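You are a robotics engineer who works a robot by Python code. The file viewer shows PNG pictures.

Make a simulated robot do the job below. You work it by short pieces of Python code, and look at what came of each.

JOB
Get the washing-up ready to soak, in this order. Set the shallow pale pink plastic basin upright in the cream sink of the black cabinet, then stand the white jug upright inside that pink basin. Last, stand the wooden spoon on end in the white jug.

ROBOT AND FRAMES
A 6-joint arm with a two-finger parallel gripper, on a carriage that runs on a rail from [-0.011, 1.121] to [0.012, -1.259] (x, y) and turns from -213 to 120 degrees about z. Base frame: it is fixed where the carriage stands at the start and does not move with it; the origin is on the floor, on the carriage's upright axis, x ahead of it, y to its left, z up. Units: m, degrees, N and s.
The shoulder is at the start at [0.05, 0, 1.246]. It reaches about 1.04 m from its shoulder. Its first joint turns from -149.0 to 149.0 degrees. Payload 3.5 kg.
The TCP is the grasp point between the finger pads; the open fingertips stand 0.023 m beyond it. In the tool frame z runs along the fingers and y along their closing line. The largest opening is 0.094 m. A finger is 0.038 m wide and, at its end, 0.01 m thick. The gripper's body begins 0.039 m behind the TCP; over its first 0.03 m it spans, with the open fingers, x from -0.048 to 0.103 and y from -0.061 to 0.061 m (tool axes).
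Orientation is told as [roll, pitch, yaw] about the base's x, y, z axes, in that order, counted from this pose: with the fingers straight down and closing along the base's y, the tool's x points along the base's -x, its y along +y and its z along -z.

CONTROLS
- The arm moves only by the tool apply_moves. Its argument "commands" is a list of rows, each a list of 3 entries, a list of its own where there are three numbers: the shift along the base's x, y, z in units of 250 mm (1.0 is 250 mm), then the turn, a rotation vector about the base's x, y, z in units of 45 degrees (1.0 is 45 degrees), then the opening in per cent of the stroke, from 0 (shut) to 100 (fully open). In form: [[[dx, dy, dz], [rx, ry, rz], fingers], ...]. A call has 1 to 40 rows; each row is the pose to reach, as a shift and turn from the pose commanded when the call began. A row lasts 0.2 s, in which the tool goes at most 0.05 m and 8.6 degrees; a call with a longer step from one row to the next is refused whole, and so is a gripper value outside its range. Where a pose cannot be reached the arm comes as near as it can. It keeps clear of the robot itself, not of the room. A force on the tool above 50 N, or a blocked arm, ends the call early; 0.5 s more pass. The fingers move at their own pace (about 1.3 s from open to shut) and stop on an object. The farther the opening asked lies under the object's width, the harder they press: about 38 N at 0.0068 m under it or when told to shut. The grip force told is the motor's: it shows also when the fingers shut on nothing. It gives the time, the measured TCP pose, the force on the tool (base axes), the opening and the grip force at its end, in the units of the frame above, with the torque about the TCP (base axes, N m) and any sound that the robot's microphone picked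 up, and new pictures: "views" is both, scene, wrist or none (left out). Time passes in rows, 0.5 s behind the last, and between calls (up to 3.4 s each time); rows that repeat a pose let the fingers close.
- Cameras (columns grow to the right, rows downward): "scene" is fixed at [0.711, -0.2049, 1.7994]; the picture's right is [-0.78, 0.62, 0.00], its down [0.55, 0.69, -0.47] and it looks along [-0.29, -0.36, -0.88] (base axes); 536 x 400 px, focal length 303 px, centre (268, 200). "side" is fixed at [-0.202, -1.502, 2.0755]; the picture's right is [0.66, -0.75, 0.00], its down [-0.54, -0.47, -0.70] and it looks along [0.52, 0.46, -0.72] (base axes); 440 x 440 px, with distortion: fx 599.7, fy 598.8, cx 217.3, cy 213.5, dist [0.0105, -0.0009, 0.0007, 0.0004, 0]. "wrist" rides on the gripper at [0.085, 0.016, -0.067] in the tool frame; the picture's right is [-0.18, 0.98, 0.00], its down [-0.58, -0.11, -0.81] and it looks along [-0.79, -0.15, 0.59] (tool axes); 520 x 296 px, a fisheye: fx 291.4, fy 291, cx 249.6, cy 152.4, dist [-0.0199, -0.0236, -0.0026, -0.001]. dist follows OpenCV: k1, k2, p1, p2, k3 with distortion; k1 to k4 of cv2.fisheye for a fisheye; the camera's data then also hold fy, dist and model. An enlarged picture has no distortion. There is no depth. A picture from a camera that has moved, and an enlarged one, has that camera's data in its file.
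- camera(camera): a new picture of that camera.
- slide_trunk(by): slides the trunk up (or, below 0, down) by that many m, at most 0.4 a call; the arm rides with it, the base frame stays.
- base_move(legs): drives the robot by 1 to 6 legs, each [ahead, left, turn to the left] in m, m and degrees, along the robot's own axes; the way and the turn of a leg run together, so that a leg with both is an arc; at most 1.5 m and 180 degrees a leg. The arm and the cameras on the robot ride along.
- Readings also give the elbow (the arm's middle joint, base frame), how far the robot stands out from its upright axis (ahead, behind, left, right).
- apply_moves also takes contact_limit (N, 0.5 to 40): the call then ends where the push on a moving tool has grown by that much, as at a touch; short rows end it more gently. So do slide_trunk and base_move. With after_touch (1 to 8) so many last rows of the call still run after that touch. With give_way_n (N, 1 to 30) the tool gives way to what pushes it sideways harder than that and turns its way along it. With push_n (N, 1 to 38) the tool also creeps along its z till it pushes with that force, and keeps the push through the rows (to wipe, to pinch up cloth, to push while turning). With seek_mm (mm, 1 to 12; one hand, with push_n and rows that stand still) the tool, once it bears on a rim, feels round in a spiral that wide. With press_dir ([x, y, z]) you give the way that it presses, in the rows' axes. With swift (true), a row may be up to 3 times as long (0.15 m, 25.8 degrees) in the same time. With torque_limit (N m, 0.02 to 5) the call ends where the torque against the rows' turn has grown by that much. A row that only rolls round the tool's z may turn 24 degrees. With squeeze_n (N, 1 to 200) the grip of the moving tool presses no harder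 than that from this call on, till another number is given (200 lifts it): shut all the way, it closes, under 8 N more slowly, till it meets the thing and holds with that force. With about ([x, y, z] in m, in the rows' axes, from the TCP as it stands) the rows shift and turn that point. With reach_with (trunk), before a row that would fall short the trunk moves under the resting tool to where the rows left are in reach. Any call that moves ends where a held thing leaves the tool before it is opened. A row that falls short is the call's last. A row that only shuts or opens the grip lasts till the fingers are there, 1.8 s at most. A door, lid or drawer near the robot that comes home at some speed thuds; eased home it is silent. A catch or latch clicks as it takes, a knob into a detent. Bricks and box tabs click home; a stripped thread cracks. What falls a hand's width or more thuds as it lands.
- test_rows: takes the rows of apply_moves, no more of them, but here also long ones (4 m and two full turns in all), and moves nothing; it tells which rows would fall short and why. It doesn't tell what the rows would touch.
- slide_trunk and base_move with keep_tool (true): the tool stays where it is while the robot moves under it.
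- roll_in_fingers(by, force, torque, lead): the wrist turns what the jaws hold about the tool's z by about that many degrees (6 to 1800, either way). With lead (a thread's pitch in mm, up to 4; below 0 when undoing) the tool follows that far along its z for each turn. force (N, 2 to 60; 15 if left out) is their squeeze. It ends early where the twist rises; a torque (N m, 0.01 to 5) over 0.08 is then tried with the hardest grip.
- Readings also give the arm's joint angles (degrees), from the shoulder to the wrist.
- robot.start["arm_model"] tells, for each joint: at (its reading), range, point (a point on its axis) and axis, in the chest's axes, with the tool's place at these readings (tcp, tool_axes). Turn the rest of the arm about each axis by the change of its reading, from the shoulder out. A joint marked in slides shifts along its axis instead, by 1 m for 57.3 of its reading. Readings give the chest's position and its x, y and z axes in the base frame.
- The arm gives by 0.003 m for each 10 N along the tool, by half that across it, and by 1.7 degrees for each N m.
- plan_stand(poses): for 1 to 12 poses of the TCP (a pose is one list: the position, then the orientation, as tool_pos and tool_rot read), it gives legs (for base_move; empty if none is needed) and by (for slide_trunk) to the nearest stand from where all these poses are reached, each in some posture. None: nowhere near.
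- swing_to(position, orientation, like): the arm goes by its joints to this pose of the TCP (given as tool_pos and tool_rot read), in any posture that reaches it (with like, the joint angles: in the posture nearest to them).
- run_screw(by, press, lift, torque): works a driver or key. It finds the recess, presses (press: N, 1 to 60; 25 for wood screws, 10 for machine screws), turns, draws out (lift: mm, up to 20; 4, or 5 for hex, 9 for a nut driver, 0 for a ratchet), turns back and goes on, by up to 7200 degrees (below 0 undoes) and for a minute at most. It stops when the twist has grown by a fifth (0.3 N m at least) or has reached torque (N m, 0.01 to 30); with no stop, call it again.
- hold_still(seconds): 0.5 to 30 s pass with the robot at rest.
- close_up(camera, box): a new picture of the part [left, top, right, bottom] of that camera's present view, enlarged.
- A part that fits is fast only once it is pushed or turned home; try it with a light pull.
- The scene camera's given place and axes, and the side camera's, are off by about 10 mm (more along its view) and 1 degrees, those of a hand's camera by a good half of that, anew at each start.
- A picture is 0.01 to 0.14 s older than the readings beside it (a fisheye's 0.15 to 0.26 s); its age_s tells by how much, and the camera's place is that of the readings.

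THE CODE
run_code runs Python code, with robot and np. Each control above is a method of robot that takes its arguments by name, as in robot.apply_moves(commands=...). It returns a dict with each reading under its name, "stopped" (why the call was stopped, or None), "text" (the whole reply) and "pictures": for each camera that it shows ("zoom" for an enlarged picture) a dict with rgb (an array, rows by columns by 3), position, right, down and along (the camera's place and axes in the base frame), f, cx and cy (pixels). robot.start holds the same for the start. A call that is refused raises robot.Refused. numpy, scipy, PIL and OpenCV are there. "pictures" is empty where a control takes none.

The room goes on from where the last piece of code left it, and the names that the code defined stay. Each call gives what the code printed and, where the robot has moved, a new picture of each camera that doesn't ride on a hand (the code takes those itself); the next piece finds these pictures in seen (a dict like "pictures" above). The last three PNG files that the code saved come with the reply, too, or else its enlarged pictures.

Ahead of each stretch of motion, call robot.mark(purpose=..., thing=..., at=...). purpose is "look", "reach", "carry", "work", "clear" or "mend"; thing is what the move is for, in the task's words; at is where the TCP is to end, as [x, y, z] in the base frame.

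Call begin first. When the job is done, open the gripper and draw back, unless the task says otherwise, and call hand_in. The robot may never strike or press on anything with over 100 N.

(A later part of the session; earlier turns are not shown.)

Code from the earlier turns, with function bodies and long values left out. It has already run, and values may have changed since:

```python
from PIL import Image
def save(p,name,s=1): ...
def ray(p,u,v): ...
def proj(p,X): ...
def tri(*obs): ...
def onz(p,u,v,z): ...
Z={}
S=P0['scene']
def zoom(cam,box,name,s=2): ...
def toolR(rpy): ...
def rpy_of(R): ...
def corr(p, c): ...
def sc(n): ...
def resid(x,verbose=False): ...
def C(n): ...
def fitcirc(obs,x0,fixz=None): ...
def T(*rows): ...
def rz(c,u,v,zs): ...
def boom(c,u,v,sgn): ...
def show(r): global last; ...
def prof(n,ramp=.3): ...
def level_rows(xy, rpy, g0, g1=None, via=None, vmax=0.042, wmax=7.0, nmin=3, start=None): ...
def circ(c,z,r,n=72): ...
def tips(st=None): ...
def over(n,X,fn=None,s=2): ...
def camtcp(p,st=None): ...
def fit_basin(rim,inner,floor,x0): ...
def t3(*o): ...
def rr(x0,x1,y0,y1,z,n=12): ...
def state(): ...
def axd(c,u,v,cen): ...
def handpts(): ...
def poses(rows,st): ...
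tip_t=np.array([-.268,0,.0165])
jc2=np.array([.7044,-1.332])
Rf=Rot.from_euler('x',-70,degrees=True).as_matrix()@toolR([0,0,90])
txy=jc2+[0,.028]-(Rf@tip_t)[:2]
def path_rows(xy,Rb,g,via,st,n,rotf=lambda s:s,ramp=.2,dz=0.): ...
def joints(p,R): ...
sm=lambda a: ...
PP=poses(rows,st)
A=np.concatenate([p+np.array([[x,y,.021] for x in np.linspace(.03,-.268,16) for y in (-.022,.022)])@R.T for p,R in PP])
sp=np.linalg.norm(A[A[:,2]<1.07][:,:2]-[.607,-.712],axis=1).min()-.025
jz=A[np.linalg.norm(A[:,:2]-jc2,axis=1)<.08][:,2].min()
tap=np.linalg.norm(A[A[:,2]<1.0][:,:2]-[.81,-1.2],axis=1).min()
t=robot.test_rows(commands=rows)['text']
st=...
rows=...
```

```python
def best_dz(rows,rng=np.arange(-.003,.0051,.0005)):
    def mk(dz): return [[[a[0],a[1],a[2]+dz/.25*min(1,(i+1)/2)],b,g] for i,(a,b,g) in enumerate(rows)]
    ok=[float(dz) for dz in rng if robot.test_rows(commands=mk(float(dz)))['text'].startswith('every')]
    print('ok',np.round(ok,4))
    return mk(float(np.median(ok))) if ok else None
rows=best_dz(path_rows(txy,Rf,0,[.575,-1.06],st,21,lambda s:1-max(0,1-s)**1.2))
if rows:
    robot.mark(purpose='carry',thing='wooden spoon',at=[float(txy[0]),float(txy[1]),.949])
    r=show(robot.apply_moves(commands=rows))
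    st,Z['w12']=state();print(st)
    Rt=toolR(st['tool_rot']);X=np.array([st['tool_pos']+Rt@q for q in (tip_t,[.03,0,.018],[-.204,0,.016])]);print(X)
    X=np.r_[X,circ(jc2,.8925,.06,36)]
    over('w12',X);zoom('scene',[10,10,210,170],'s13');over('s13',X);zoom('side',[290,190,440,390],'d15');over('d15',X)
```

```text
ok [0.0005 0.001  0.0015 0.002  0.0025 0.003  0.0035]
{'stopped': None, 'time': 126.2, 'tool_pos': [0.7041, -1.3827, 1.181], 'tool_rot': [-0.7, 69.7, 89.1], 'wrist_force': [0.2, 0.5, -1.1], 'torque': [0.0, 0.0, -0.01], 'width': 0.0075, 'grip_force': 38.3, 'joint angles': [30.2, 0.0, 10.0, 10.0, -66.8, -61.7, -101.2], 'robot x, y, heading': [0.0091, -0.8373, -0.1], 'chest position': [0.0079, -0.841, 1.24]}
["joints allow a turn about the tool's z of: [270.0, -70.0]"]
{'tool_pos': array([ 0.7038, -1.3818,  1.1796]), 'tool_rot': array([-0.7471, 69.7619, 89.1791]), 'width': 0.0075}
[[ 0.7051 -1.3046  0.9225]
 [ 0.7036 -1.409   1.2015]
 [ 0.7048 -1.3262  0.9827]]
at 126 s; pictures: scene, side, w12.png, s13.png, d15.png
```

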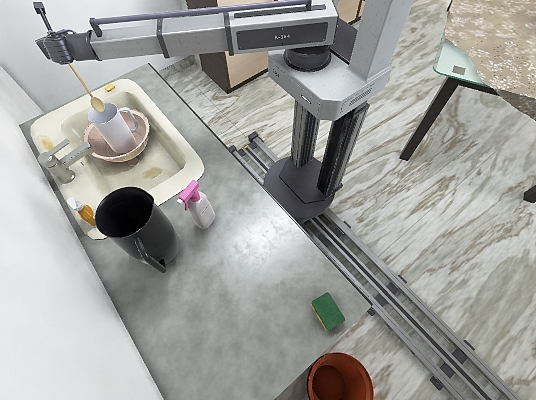

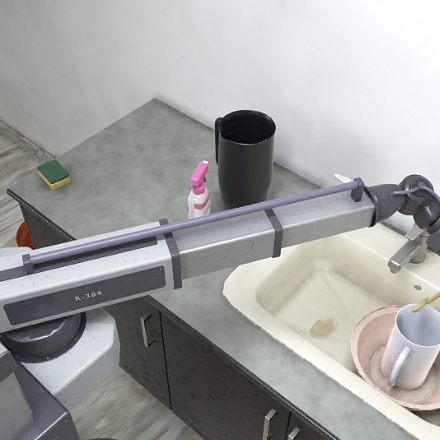

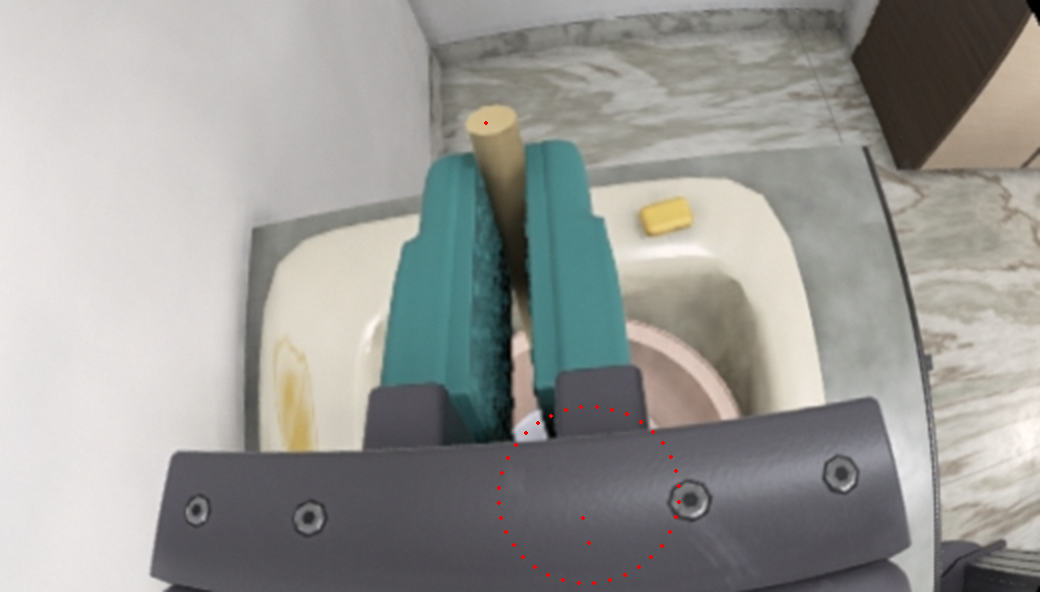

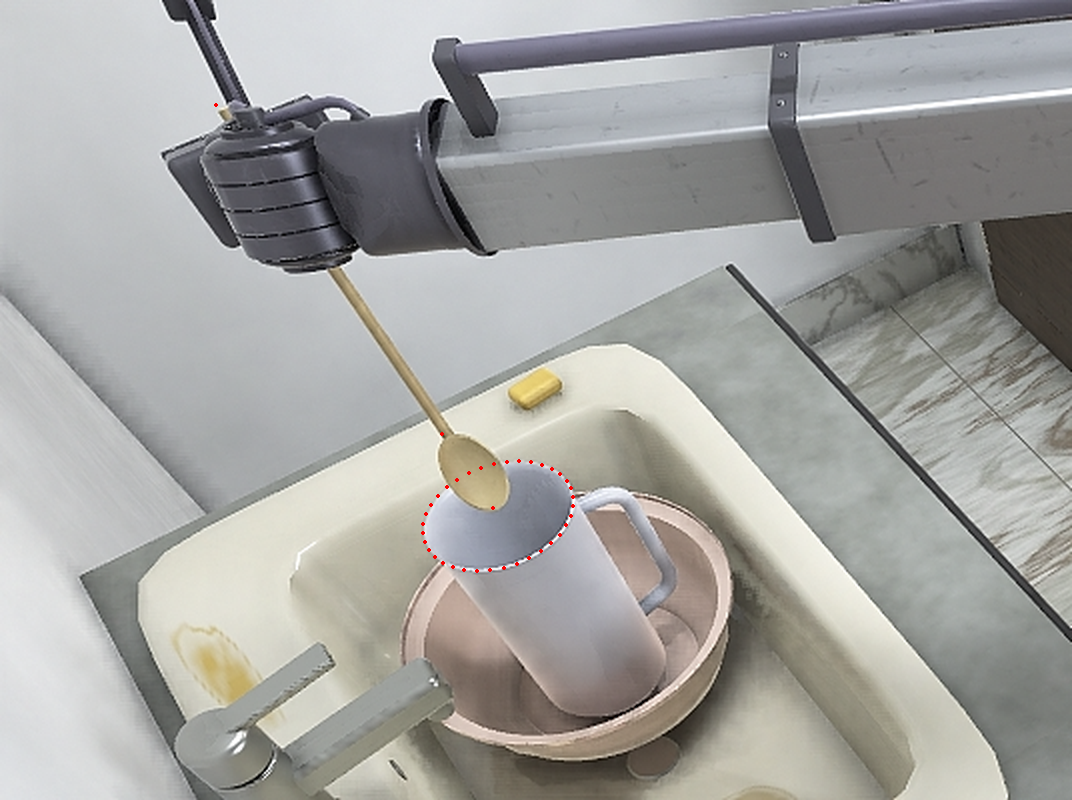

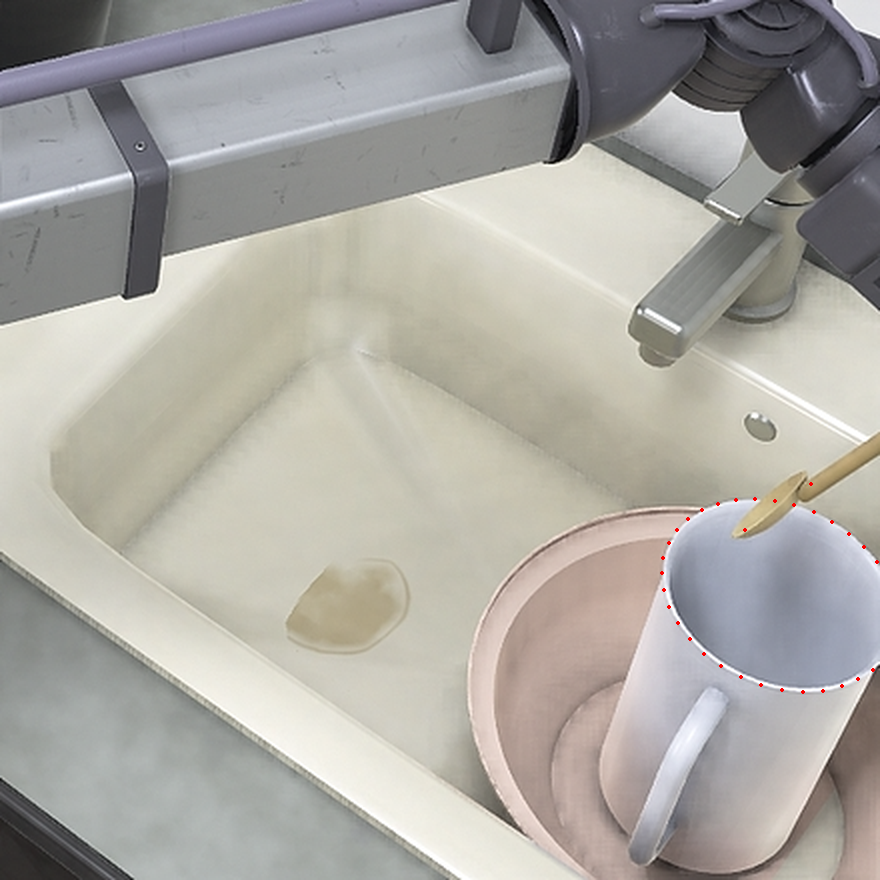

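```python
print(t3(('s13',495,510),('d15',735,537)))
robot.mark(purpose='carry',thing='wooden spoon',at=[.704,-1.382,.951])
r=show(robot.slide_trunk(by=-.233,contact_limit=3))
st,Z['w12']=state();print(st)
Rt=toolR(st['tool_rot']);X=np.array([st['tool_pos']+Rt@q for q in (tip_t,[.03,0,.018],[-.204,0,.016])]);print(X)
X=np.r_[X,circ(jc2,.8925,.06,36)]
over('w12',X);zoom('scene',[40,50,190,175],'s13');over('s13',X);zoom('side',[320,240,440,400],'d15');over('d15',X)
```

```text
(array([ 0.703 , -1.3031,  0.9191]), [0.0024733765594067802, 0.0024733765594068])
{'stopped': None, 'time': 141.2, 'tool_pos': [0.7031, -1.3805, 0.9475], 'tool_rot': [-0.8, 69.5, 89.2], 'wrist_force': [0.1, 0.8, -0.5], 'torque': [-0.02, 0.03, 0.0], 'width': 0.0075, 'grip_force': 37.8, 'joint angles': [30.2, 0.0, 10.0, 10.0, -66.6, -61.7, -101.3], 'robot x, y, heading': [0.0091, -0.8373, -0.1], 'chest position': [0.0077, -0.8412, 1.0075]}
{'tool_pos': array([ 0.7035, -1.3816,  0.9461]), 'tool_rot': array([-0.6096, 69.6023, 89.2957]), 'width': 0.0075}
[[ 0.7046 -1.3036  0.6892]
 [ 0.7033 -1.4089  0.968 ]
 [ 0.7043 -1.3255  0.7493]]
at 141 s; pictures: scene, side, w12.png, s13.png, d15.png
```

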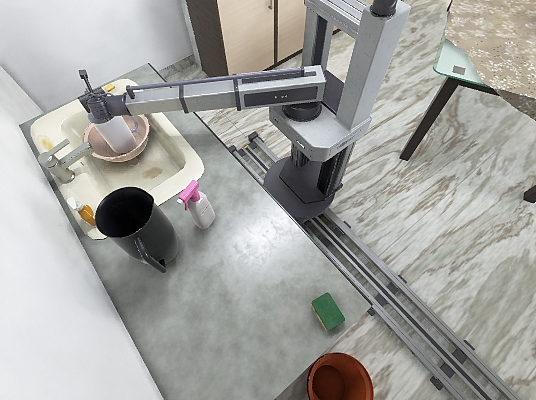

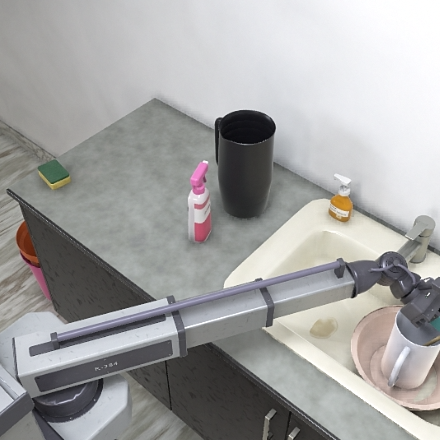

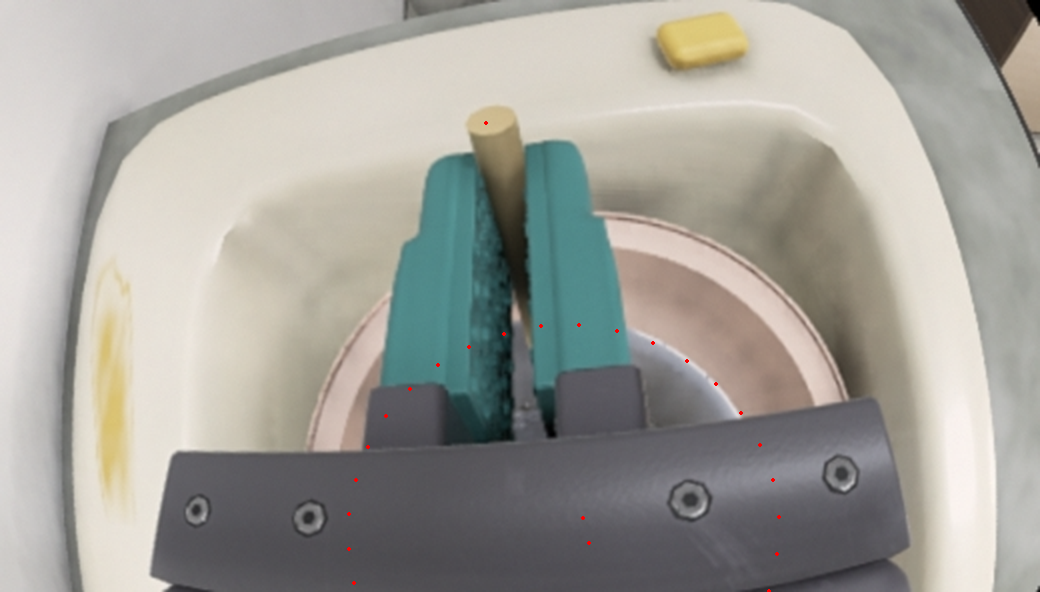

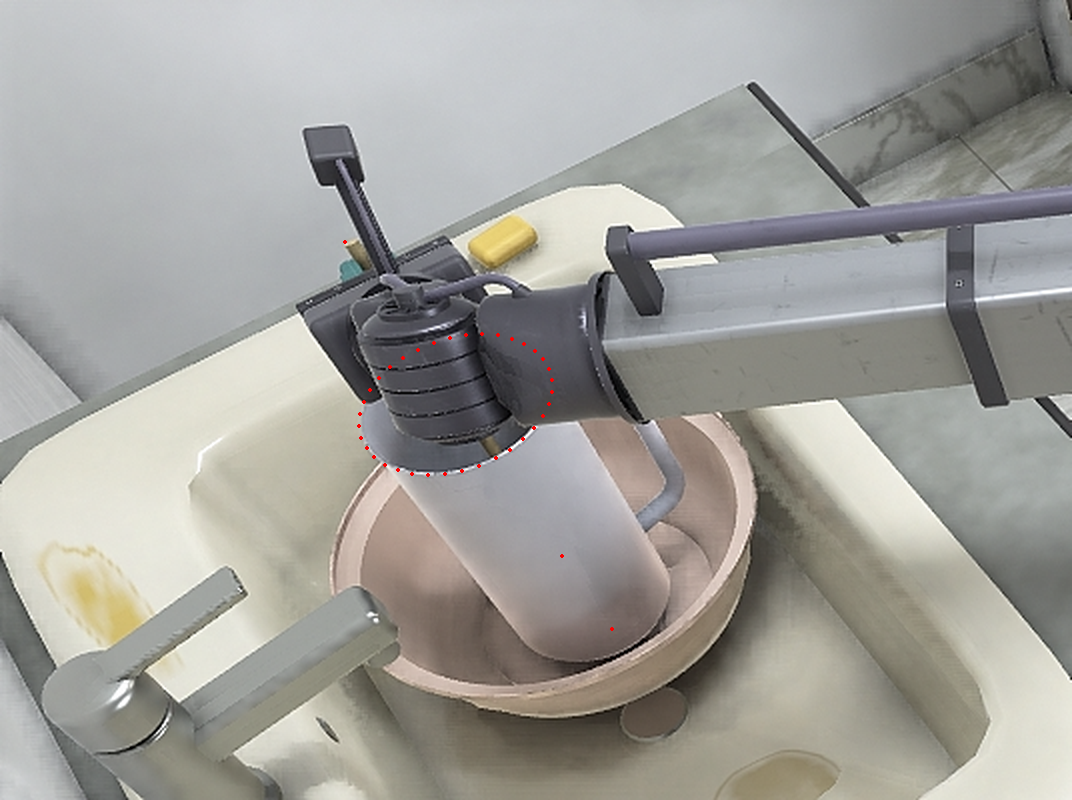

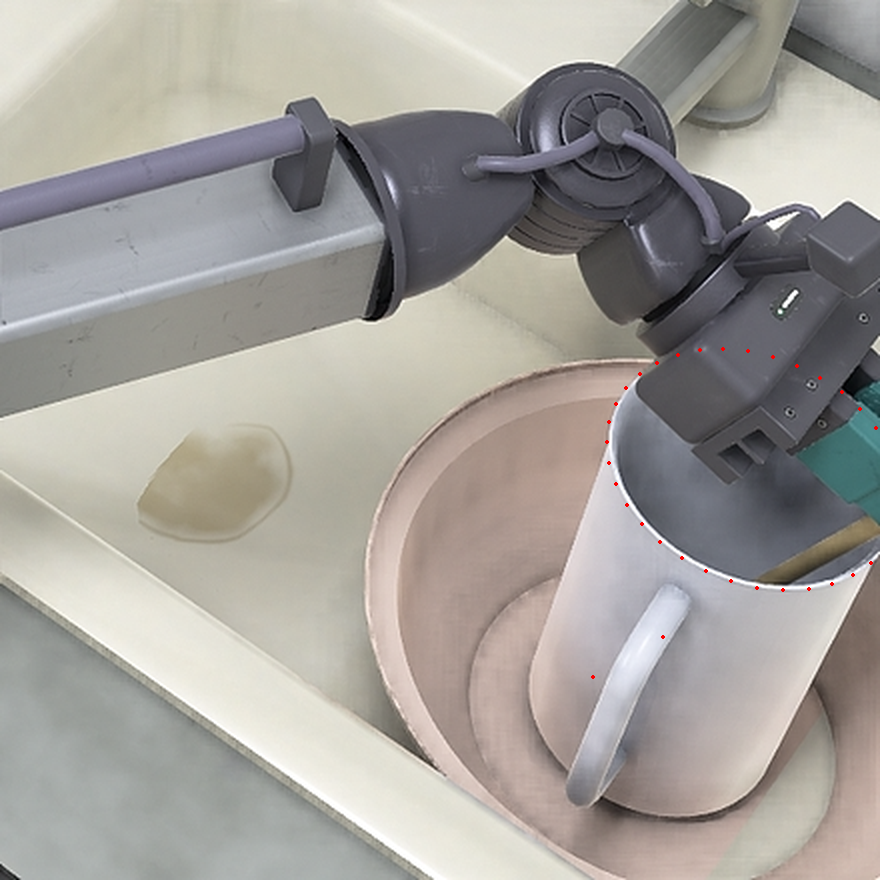

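```python
ys=[.0001,.0002,.0003,.0005,.002,.008,.02,.036,.05,.058,.06]
rows=[[[-.3*y/.25,y/.25,0],[0,0,0],100] for y in ys]
t=robot.test_rows(commands=rows)['text'];print(t)
if t.startswith('every'):
    robot.mark(purpose='clear',thing='wooden spoon',at=[.686,-1.322,1.097])
    r=show(robot.apply_moves(commands=rows))
    if not r['stopped'] and r['width']>.09 and r['tool_pos'][1]>-1.335:
        r=show(robot.slide_trunk(by=.15))
st,Z['w12']=state();print(st)
save(Z['w12'],'w12.png',2);zoom('scene',[40,50,190,175],'s13');zoom('side',[320,260,440,420],'d15');
```

```text
every row is in reach
{'stopped': None, 'time': 145.2, 'tool_pos': [0.6837, -1.3205, 0.947], 'tool_rot': [-0.8, 69.5, 89.2], 'wrist_force': [-0.2, -0.1, -1.5], 'torque': [0.02, 0.01, 0.02], 'width': 0.0938, 'grip_force': 0.0, 'joint angles': [26.7, 0.0, 8.7, 8.7, -67.3, -64.9, -99.8], 'robot x, y, heading': [0.0091, -0.8373, -0.1], 'chest position': [0.0077, -0.8412, 1.0074]}
["joints allow a turn about the tool's z of: [270.0, -70.0]"]
{'stopped': None, 'time': 147.4, 'tool_pos': [0.6853, -1.3203, 1.0967], 'tool_rot': [-0.4, 69.8, 89.6], 'wrist_force': [0.9, -0.1, -0.1], 'torque': [0.02, -0.04, 0.03], 'width': 0.0938, 'grip_force': 0.0, 'joint angles': [26.6, 0.0, 8.7, 8.7, -67.6, -64.9, -99.7], 'robot x, y, heading': [0.0091, -0.8373, -0.1], 'chest position': [0.0065, -0.8397, 1.1567]}
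{'tool_pos': array([ 0.6855, -1.3207,  1.096 ]), 'tool_rot': array([-0.4201, 69.8285, 89.5233]), 'width': 0.0938}
at 147 s; pictures: scene, side, w12.png, s13.png, d15.png
```

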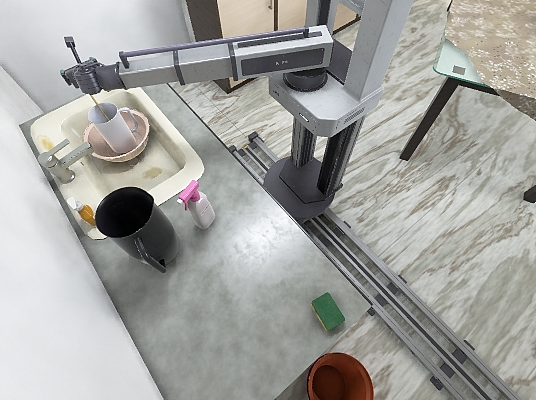

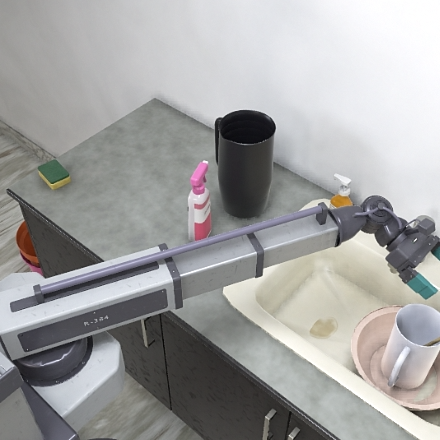

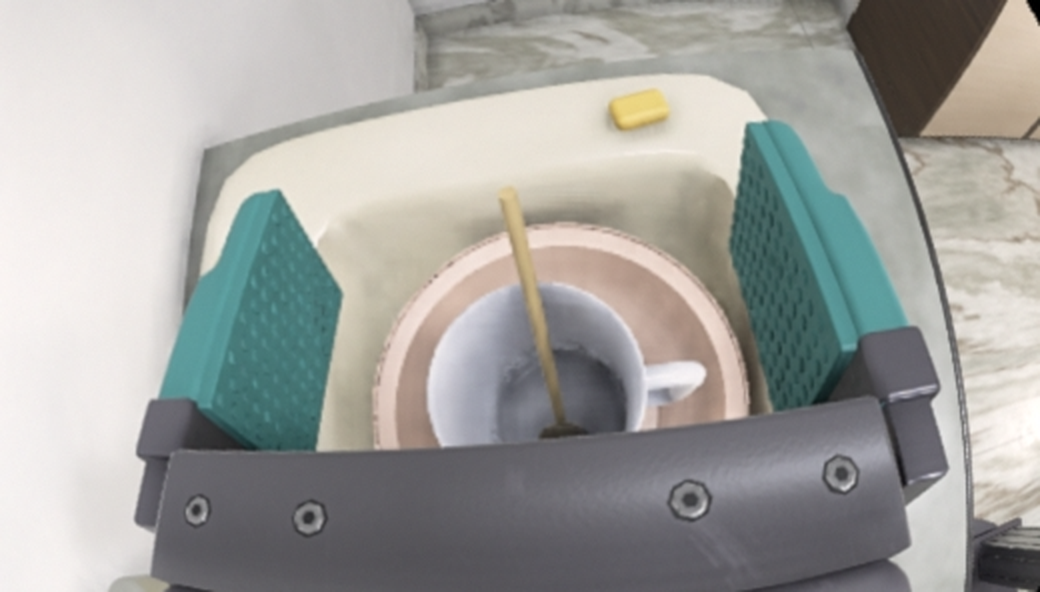

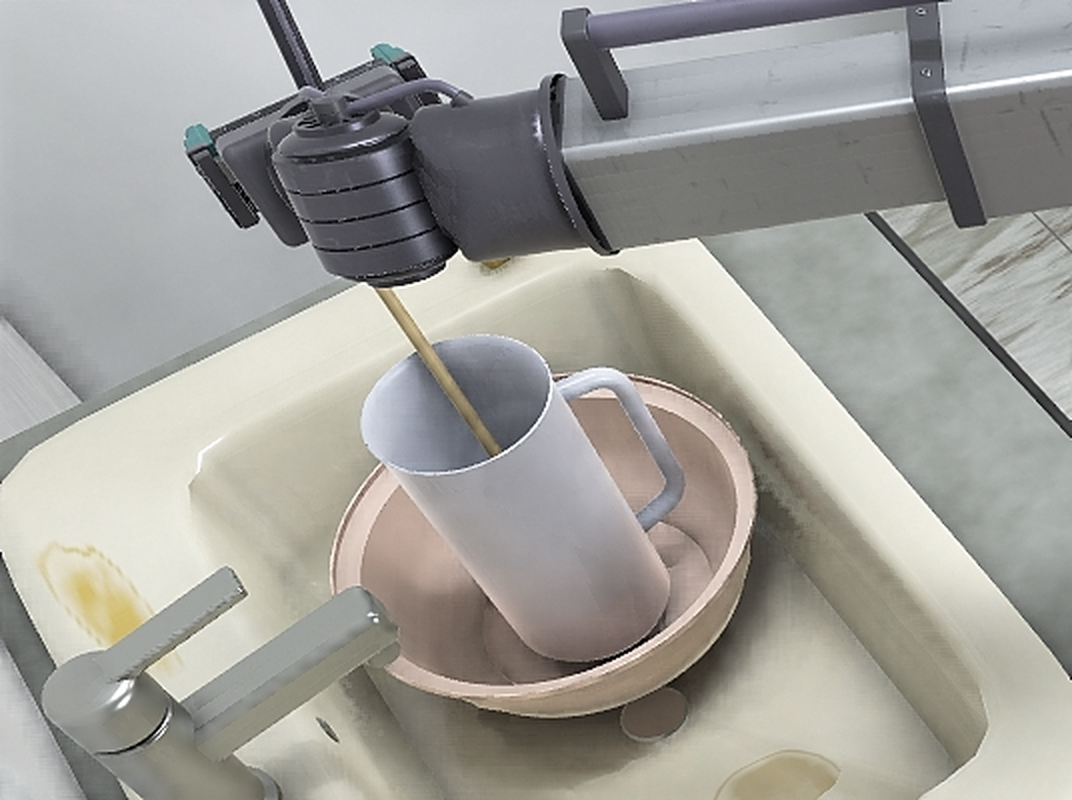

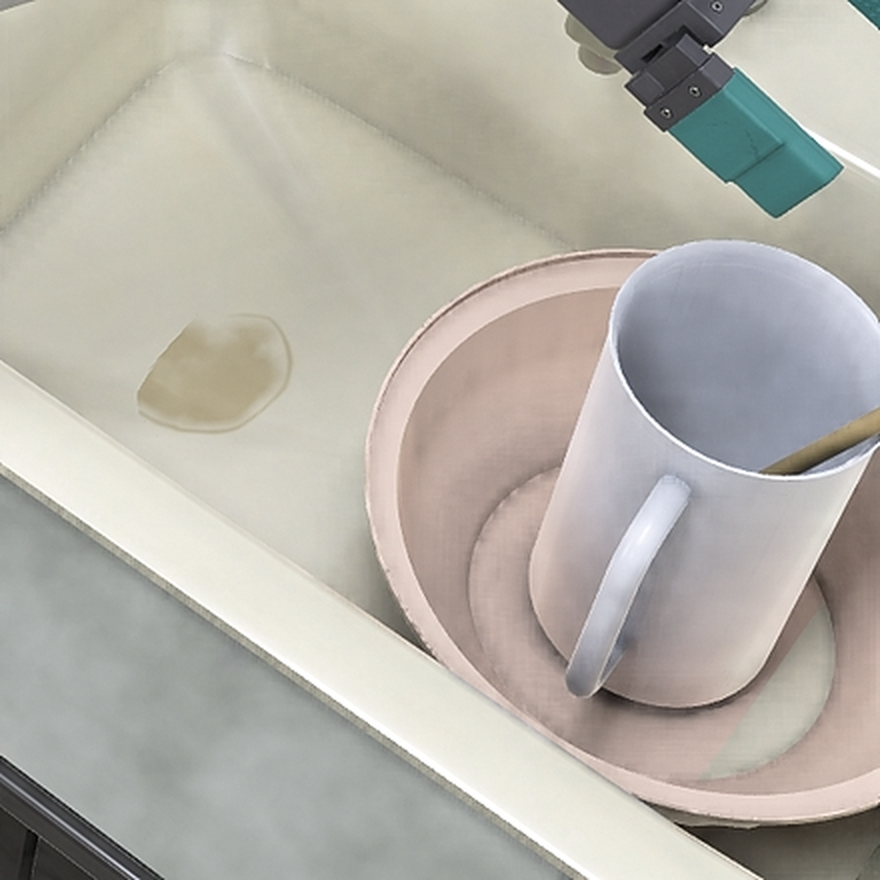

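```python
now=robot.camera(camera='scene')['pictures']['scene']['rgb']
a=np.asarray(S['rgb'])[60:400,0:380];b=np.asarray(now)[60:400,0:380]
im=np.concatenate([a,b,(a.astype(float)+b)/2],axis=1).astype(np.uint8)
Image.fromarray(im).resize((1710,510),Image.LANCZOS).save('cmp.png')
```

```text
at 147 s; pictures: cmp.png
```

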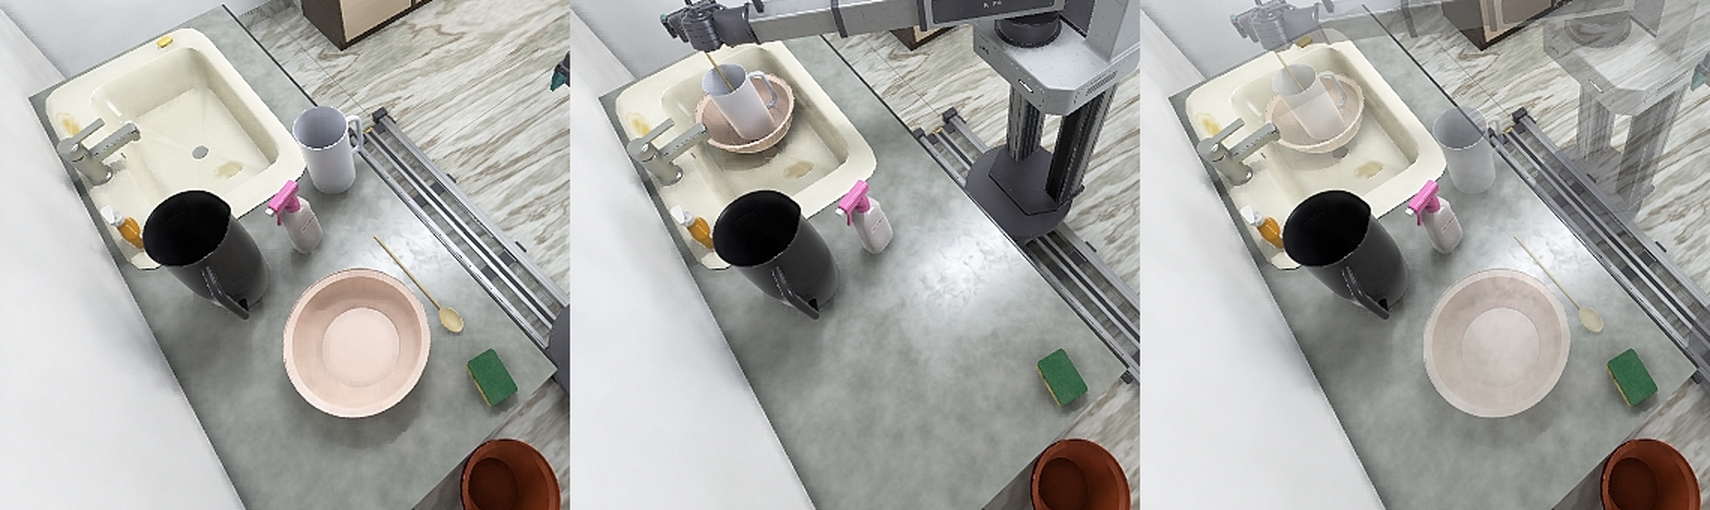

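Request:
hand_in()

```text
Handed in.
```

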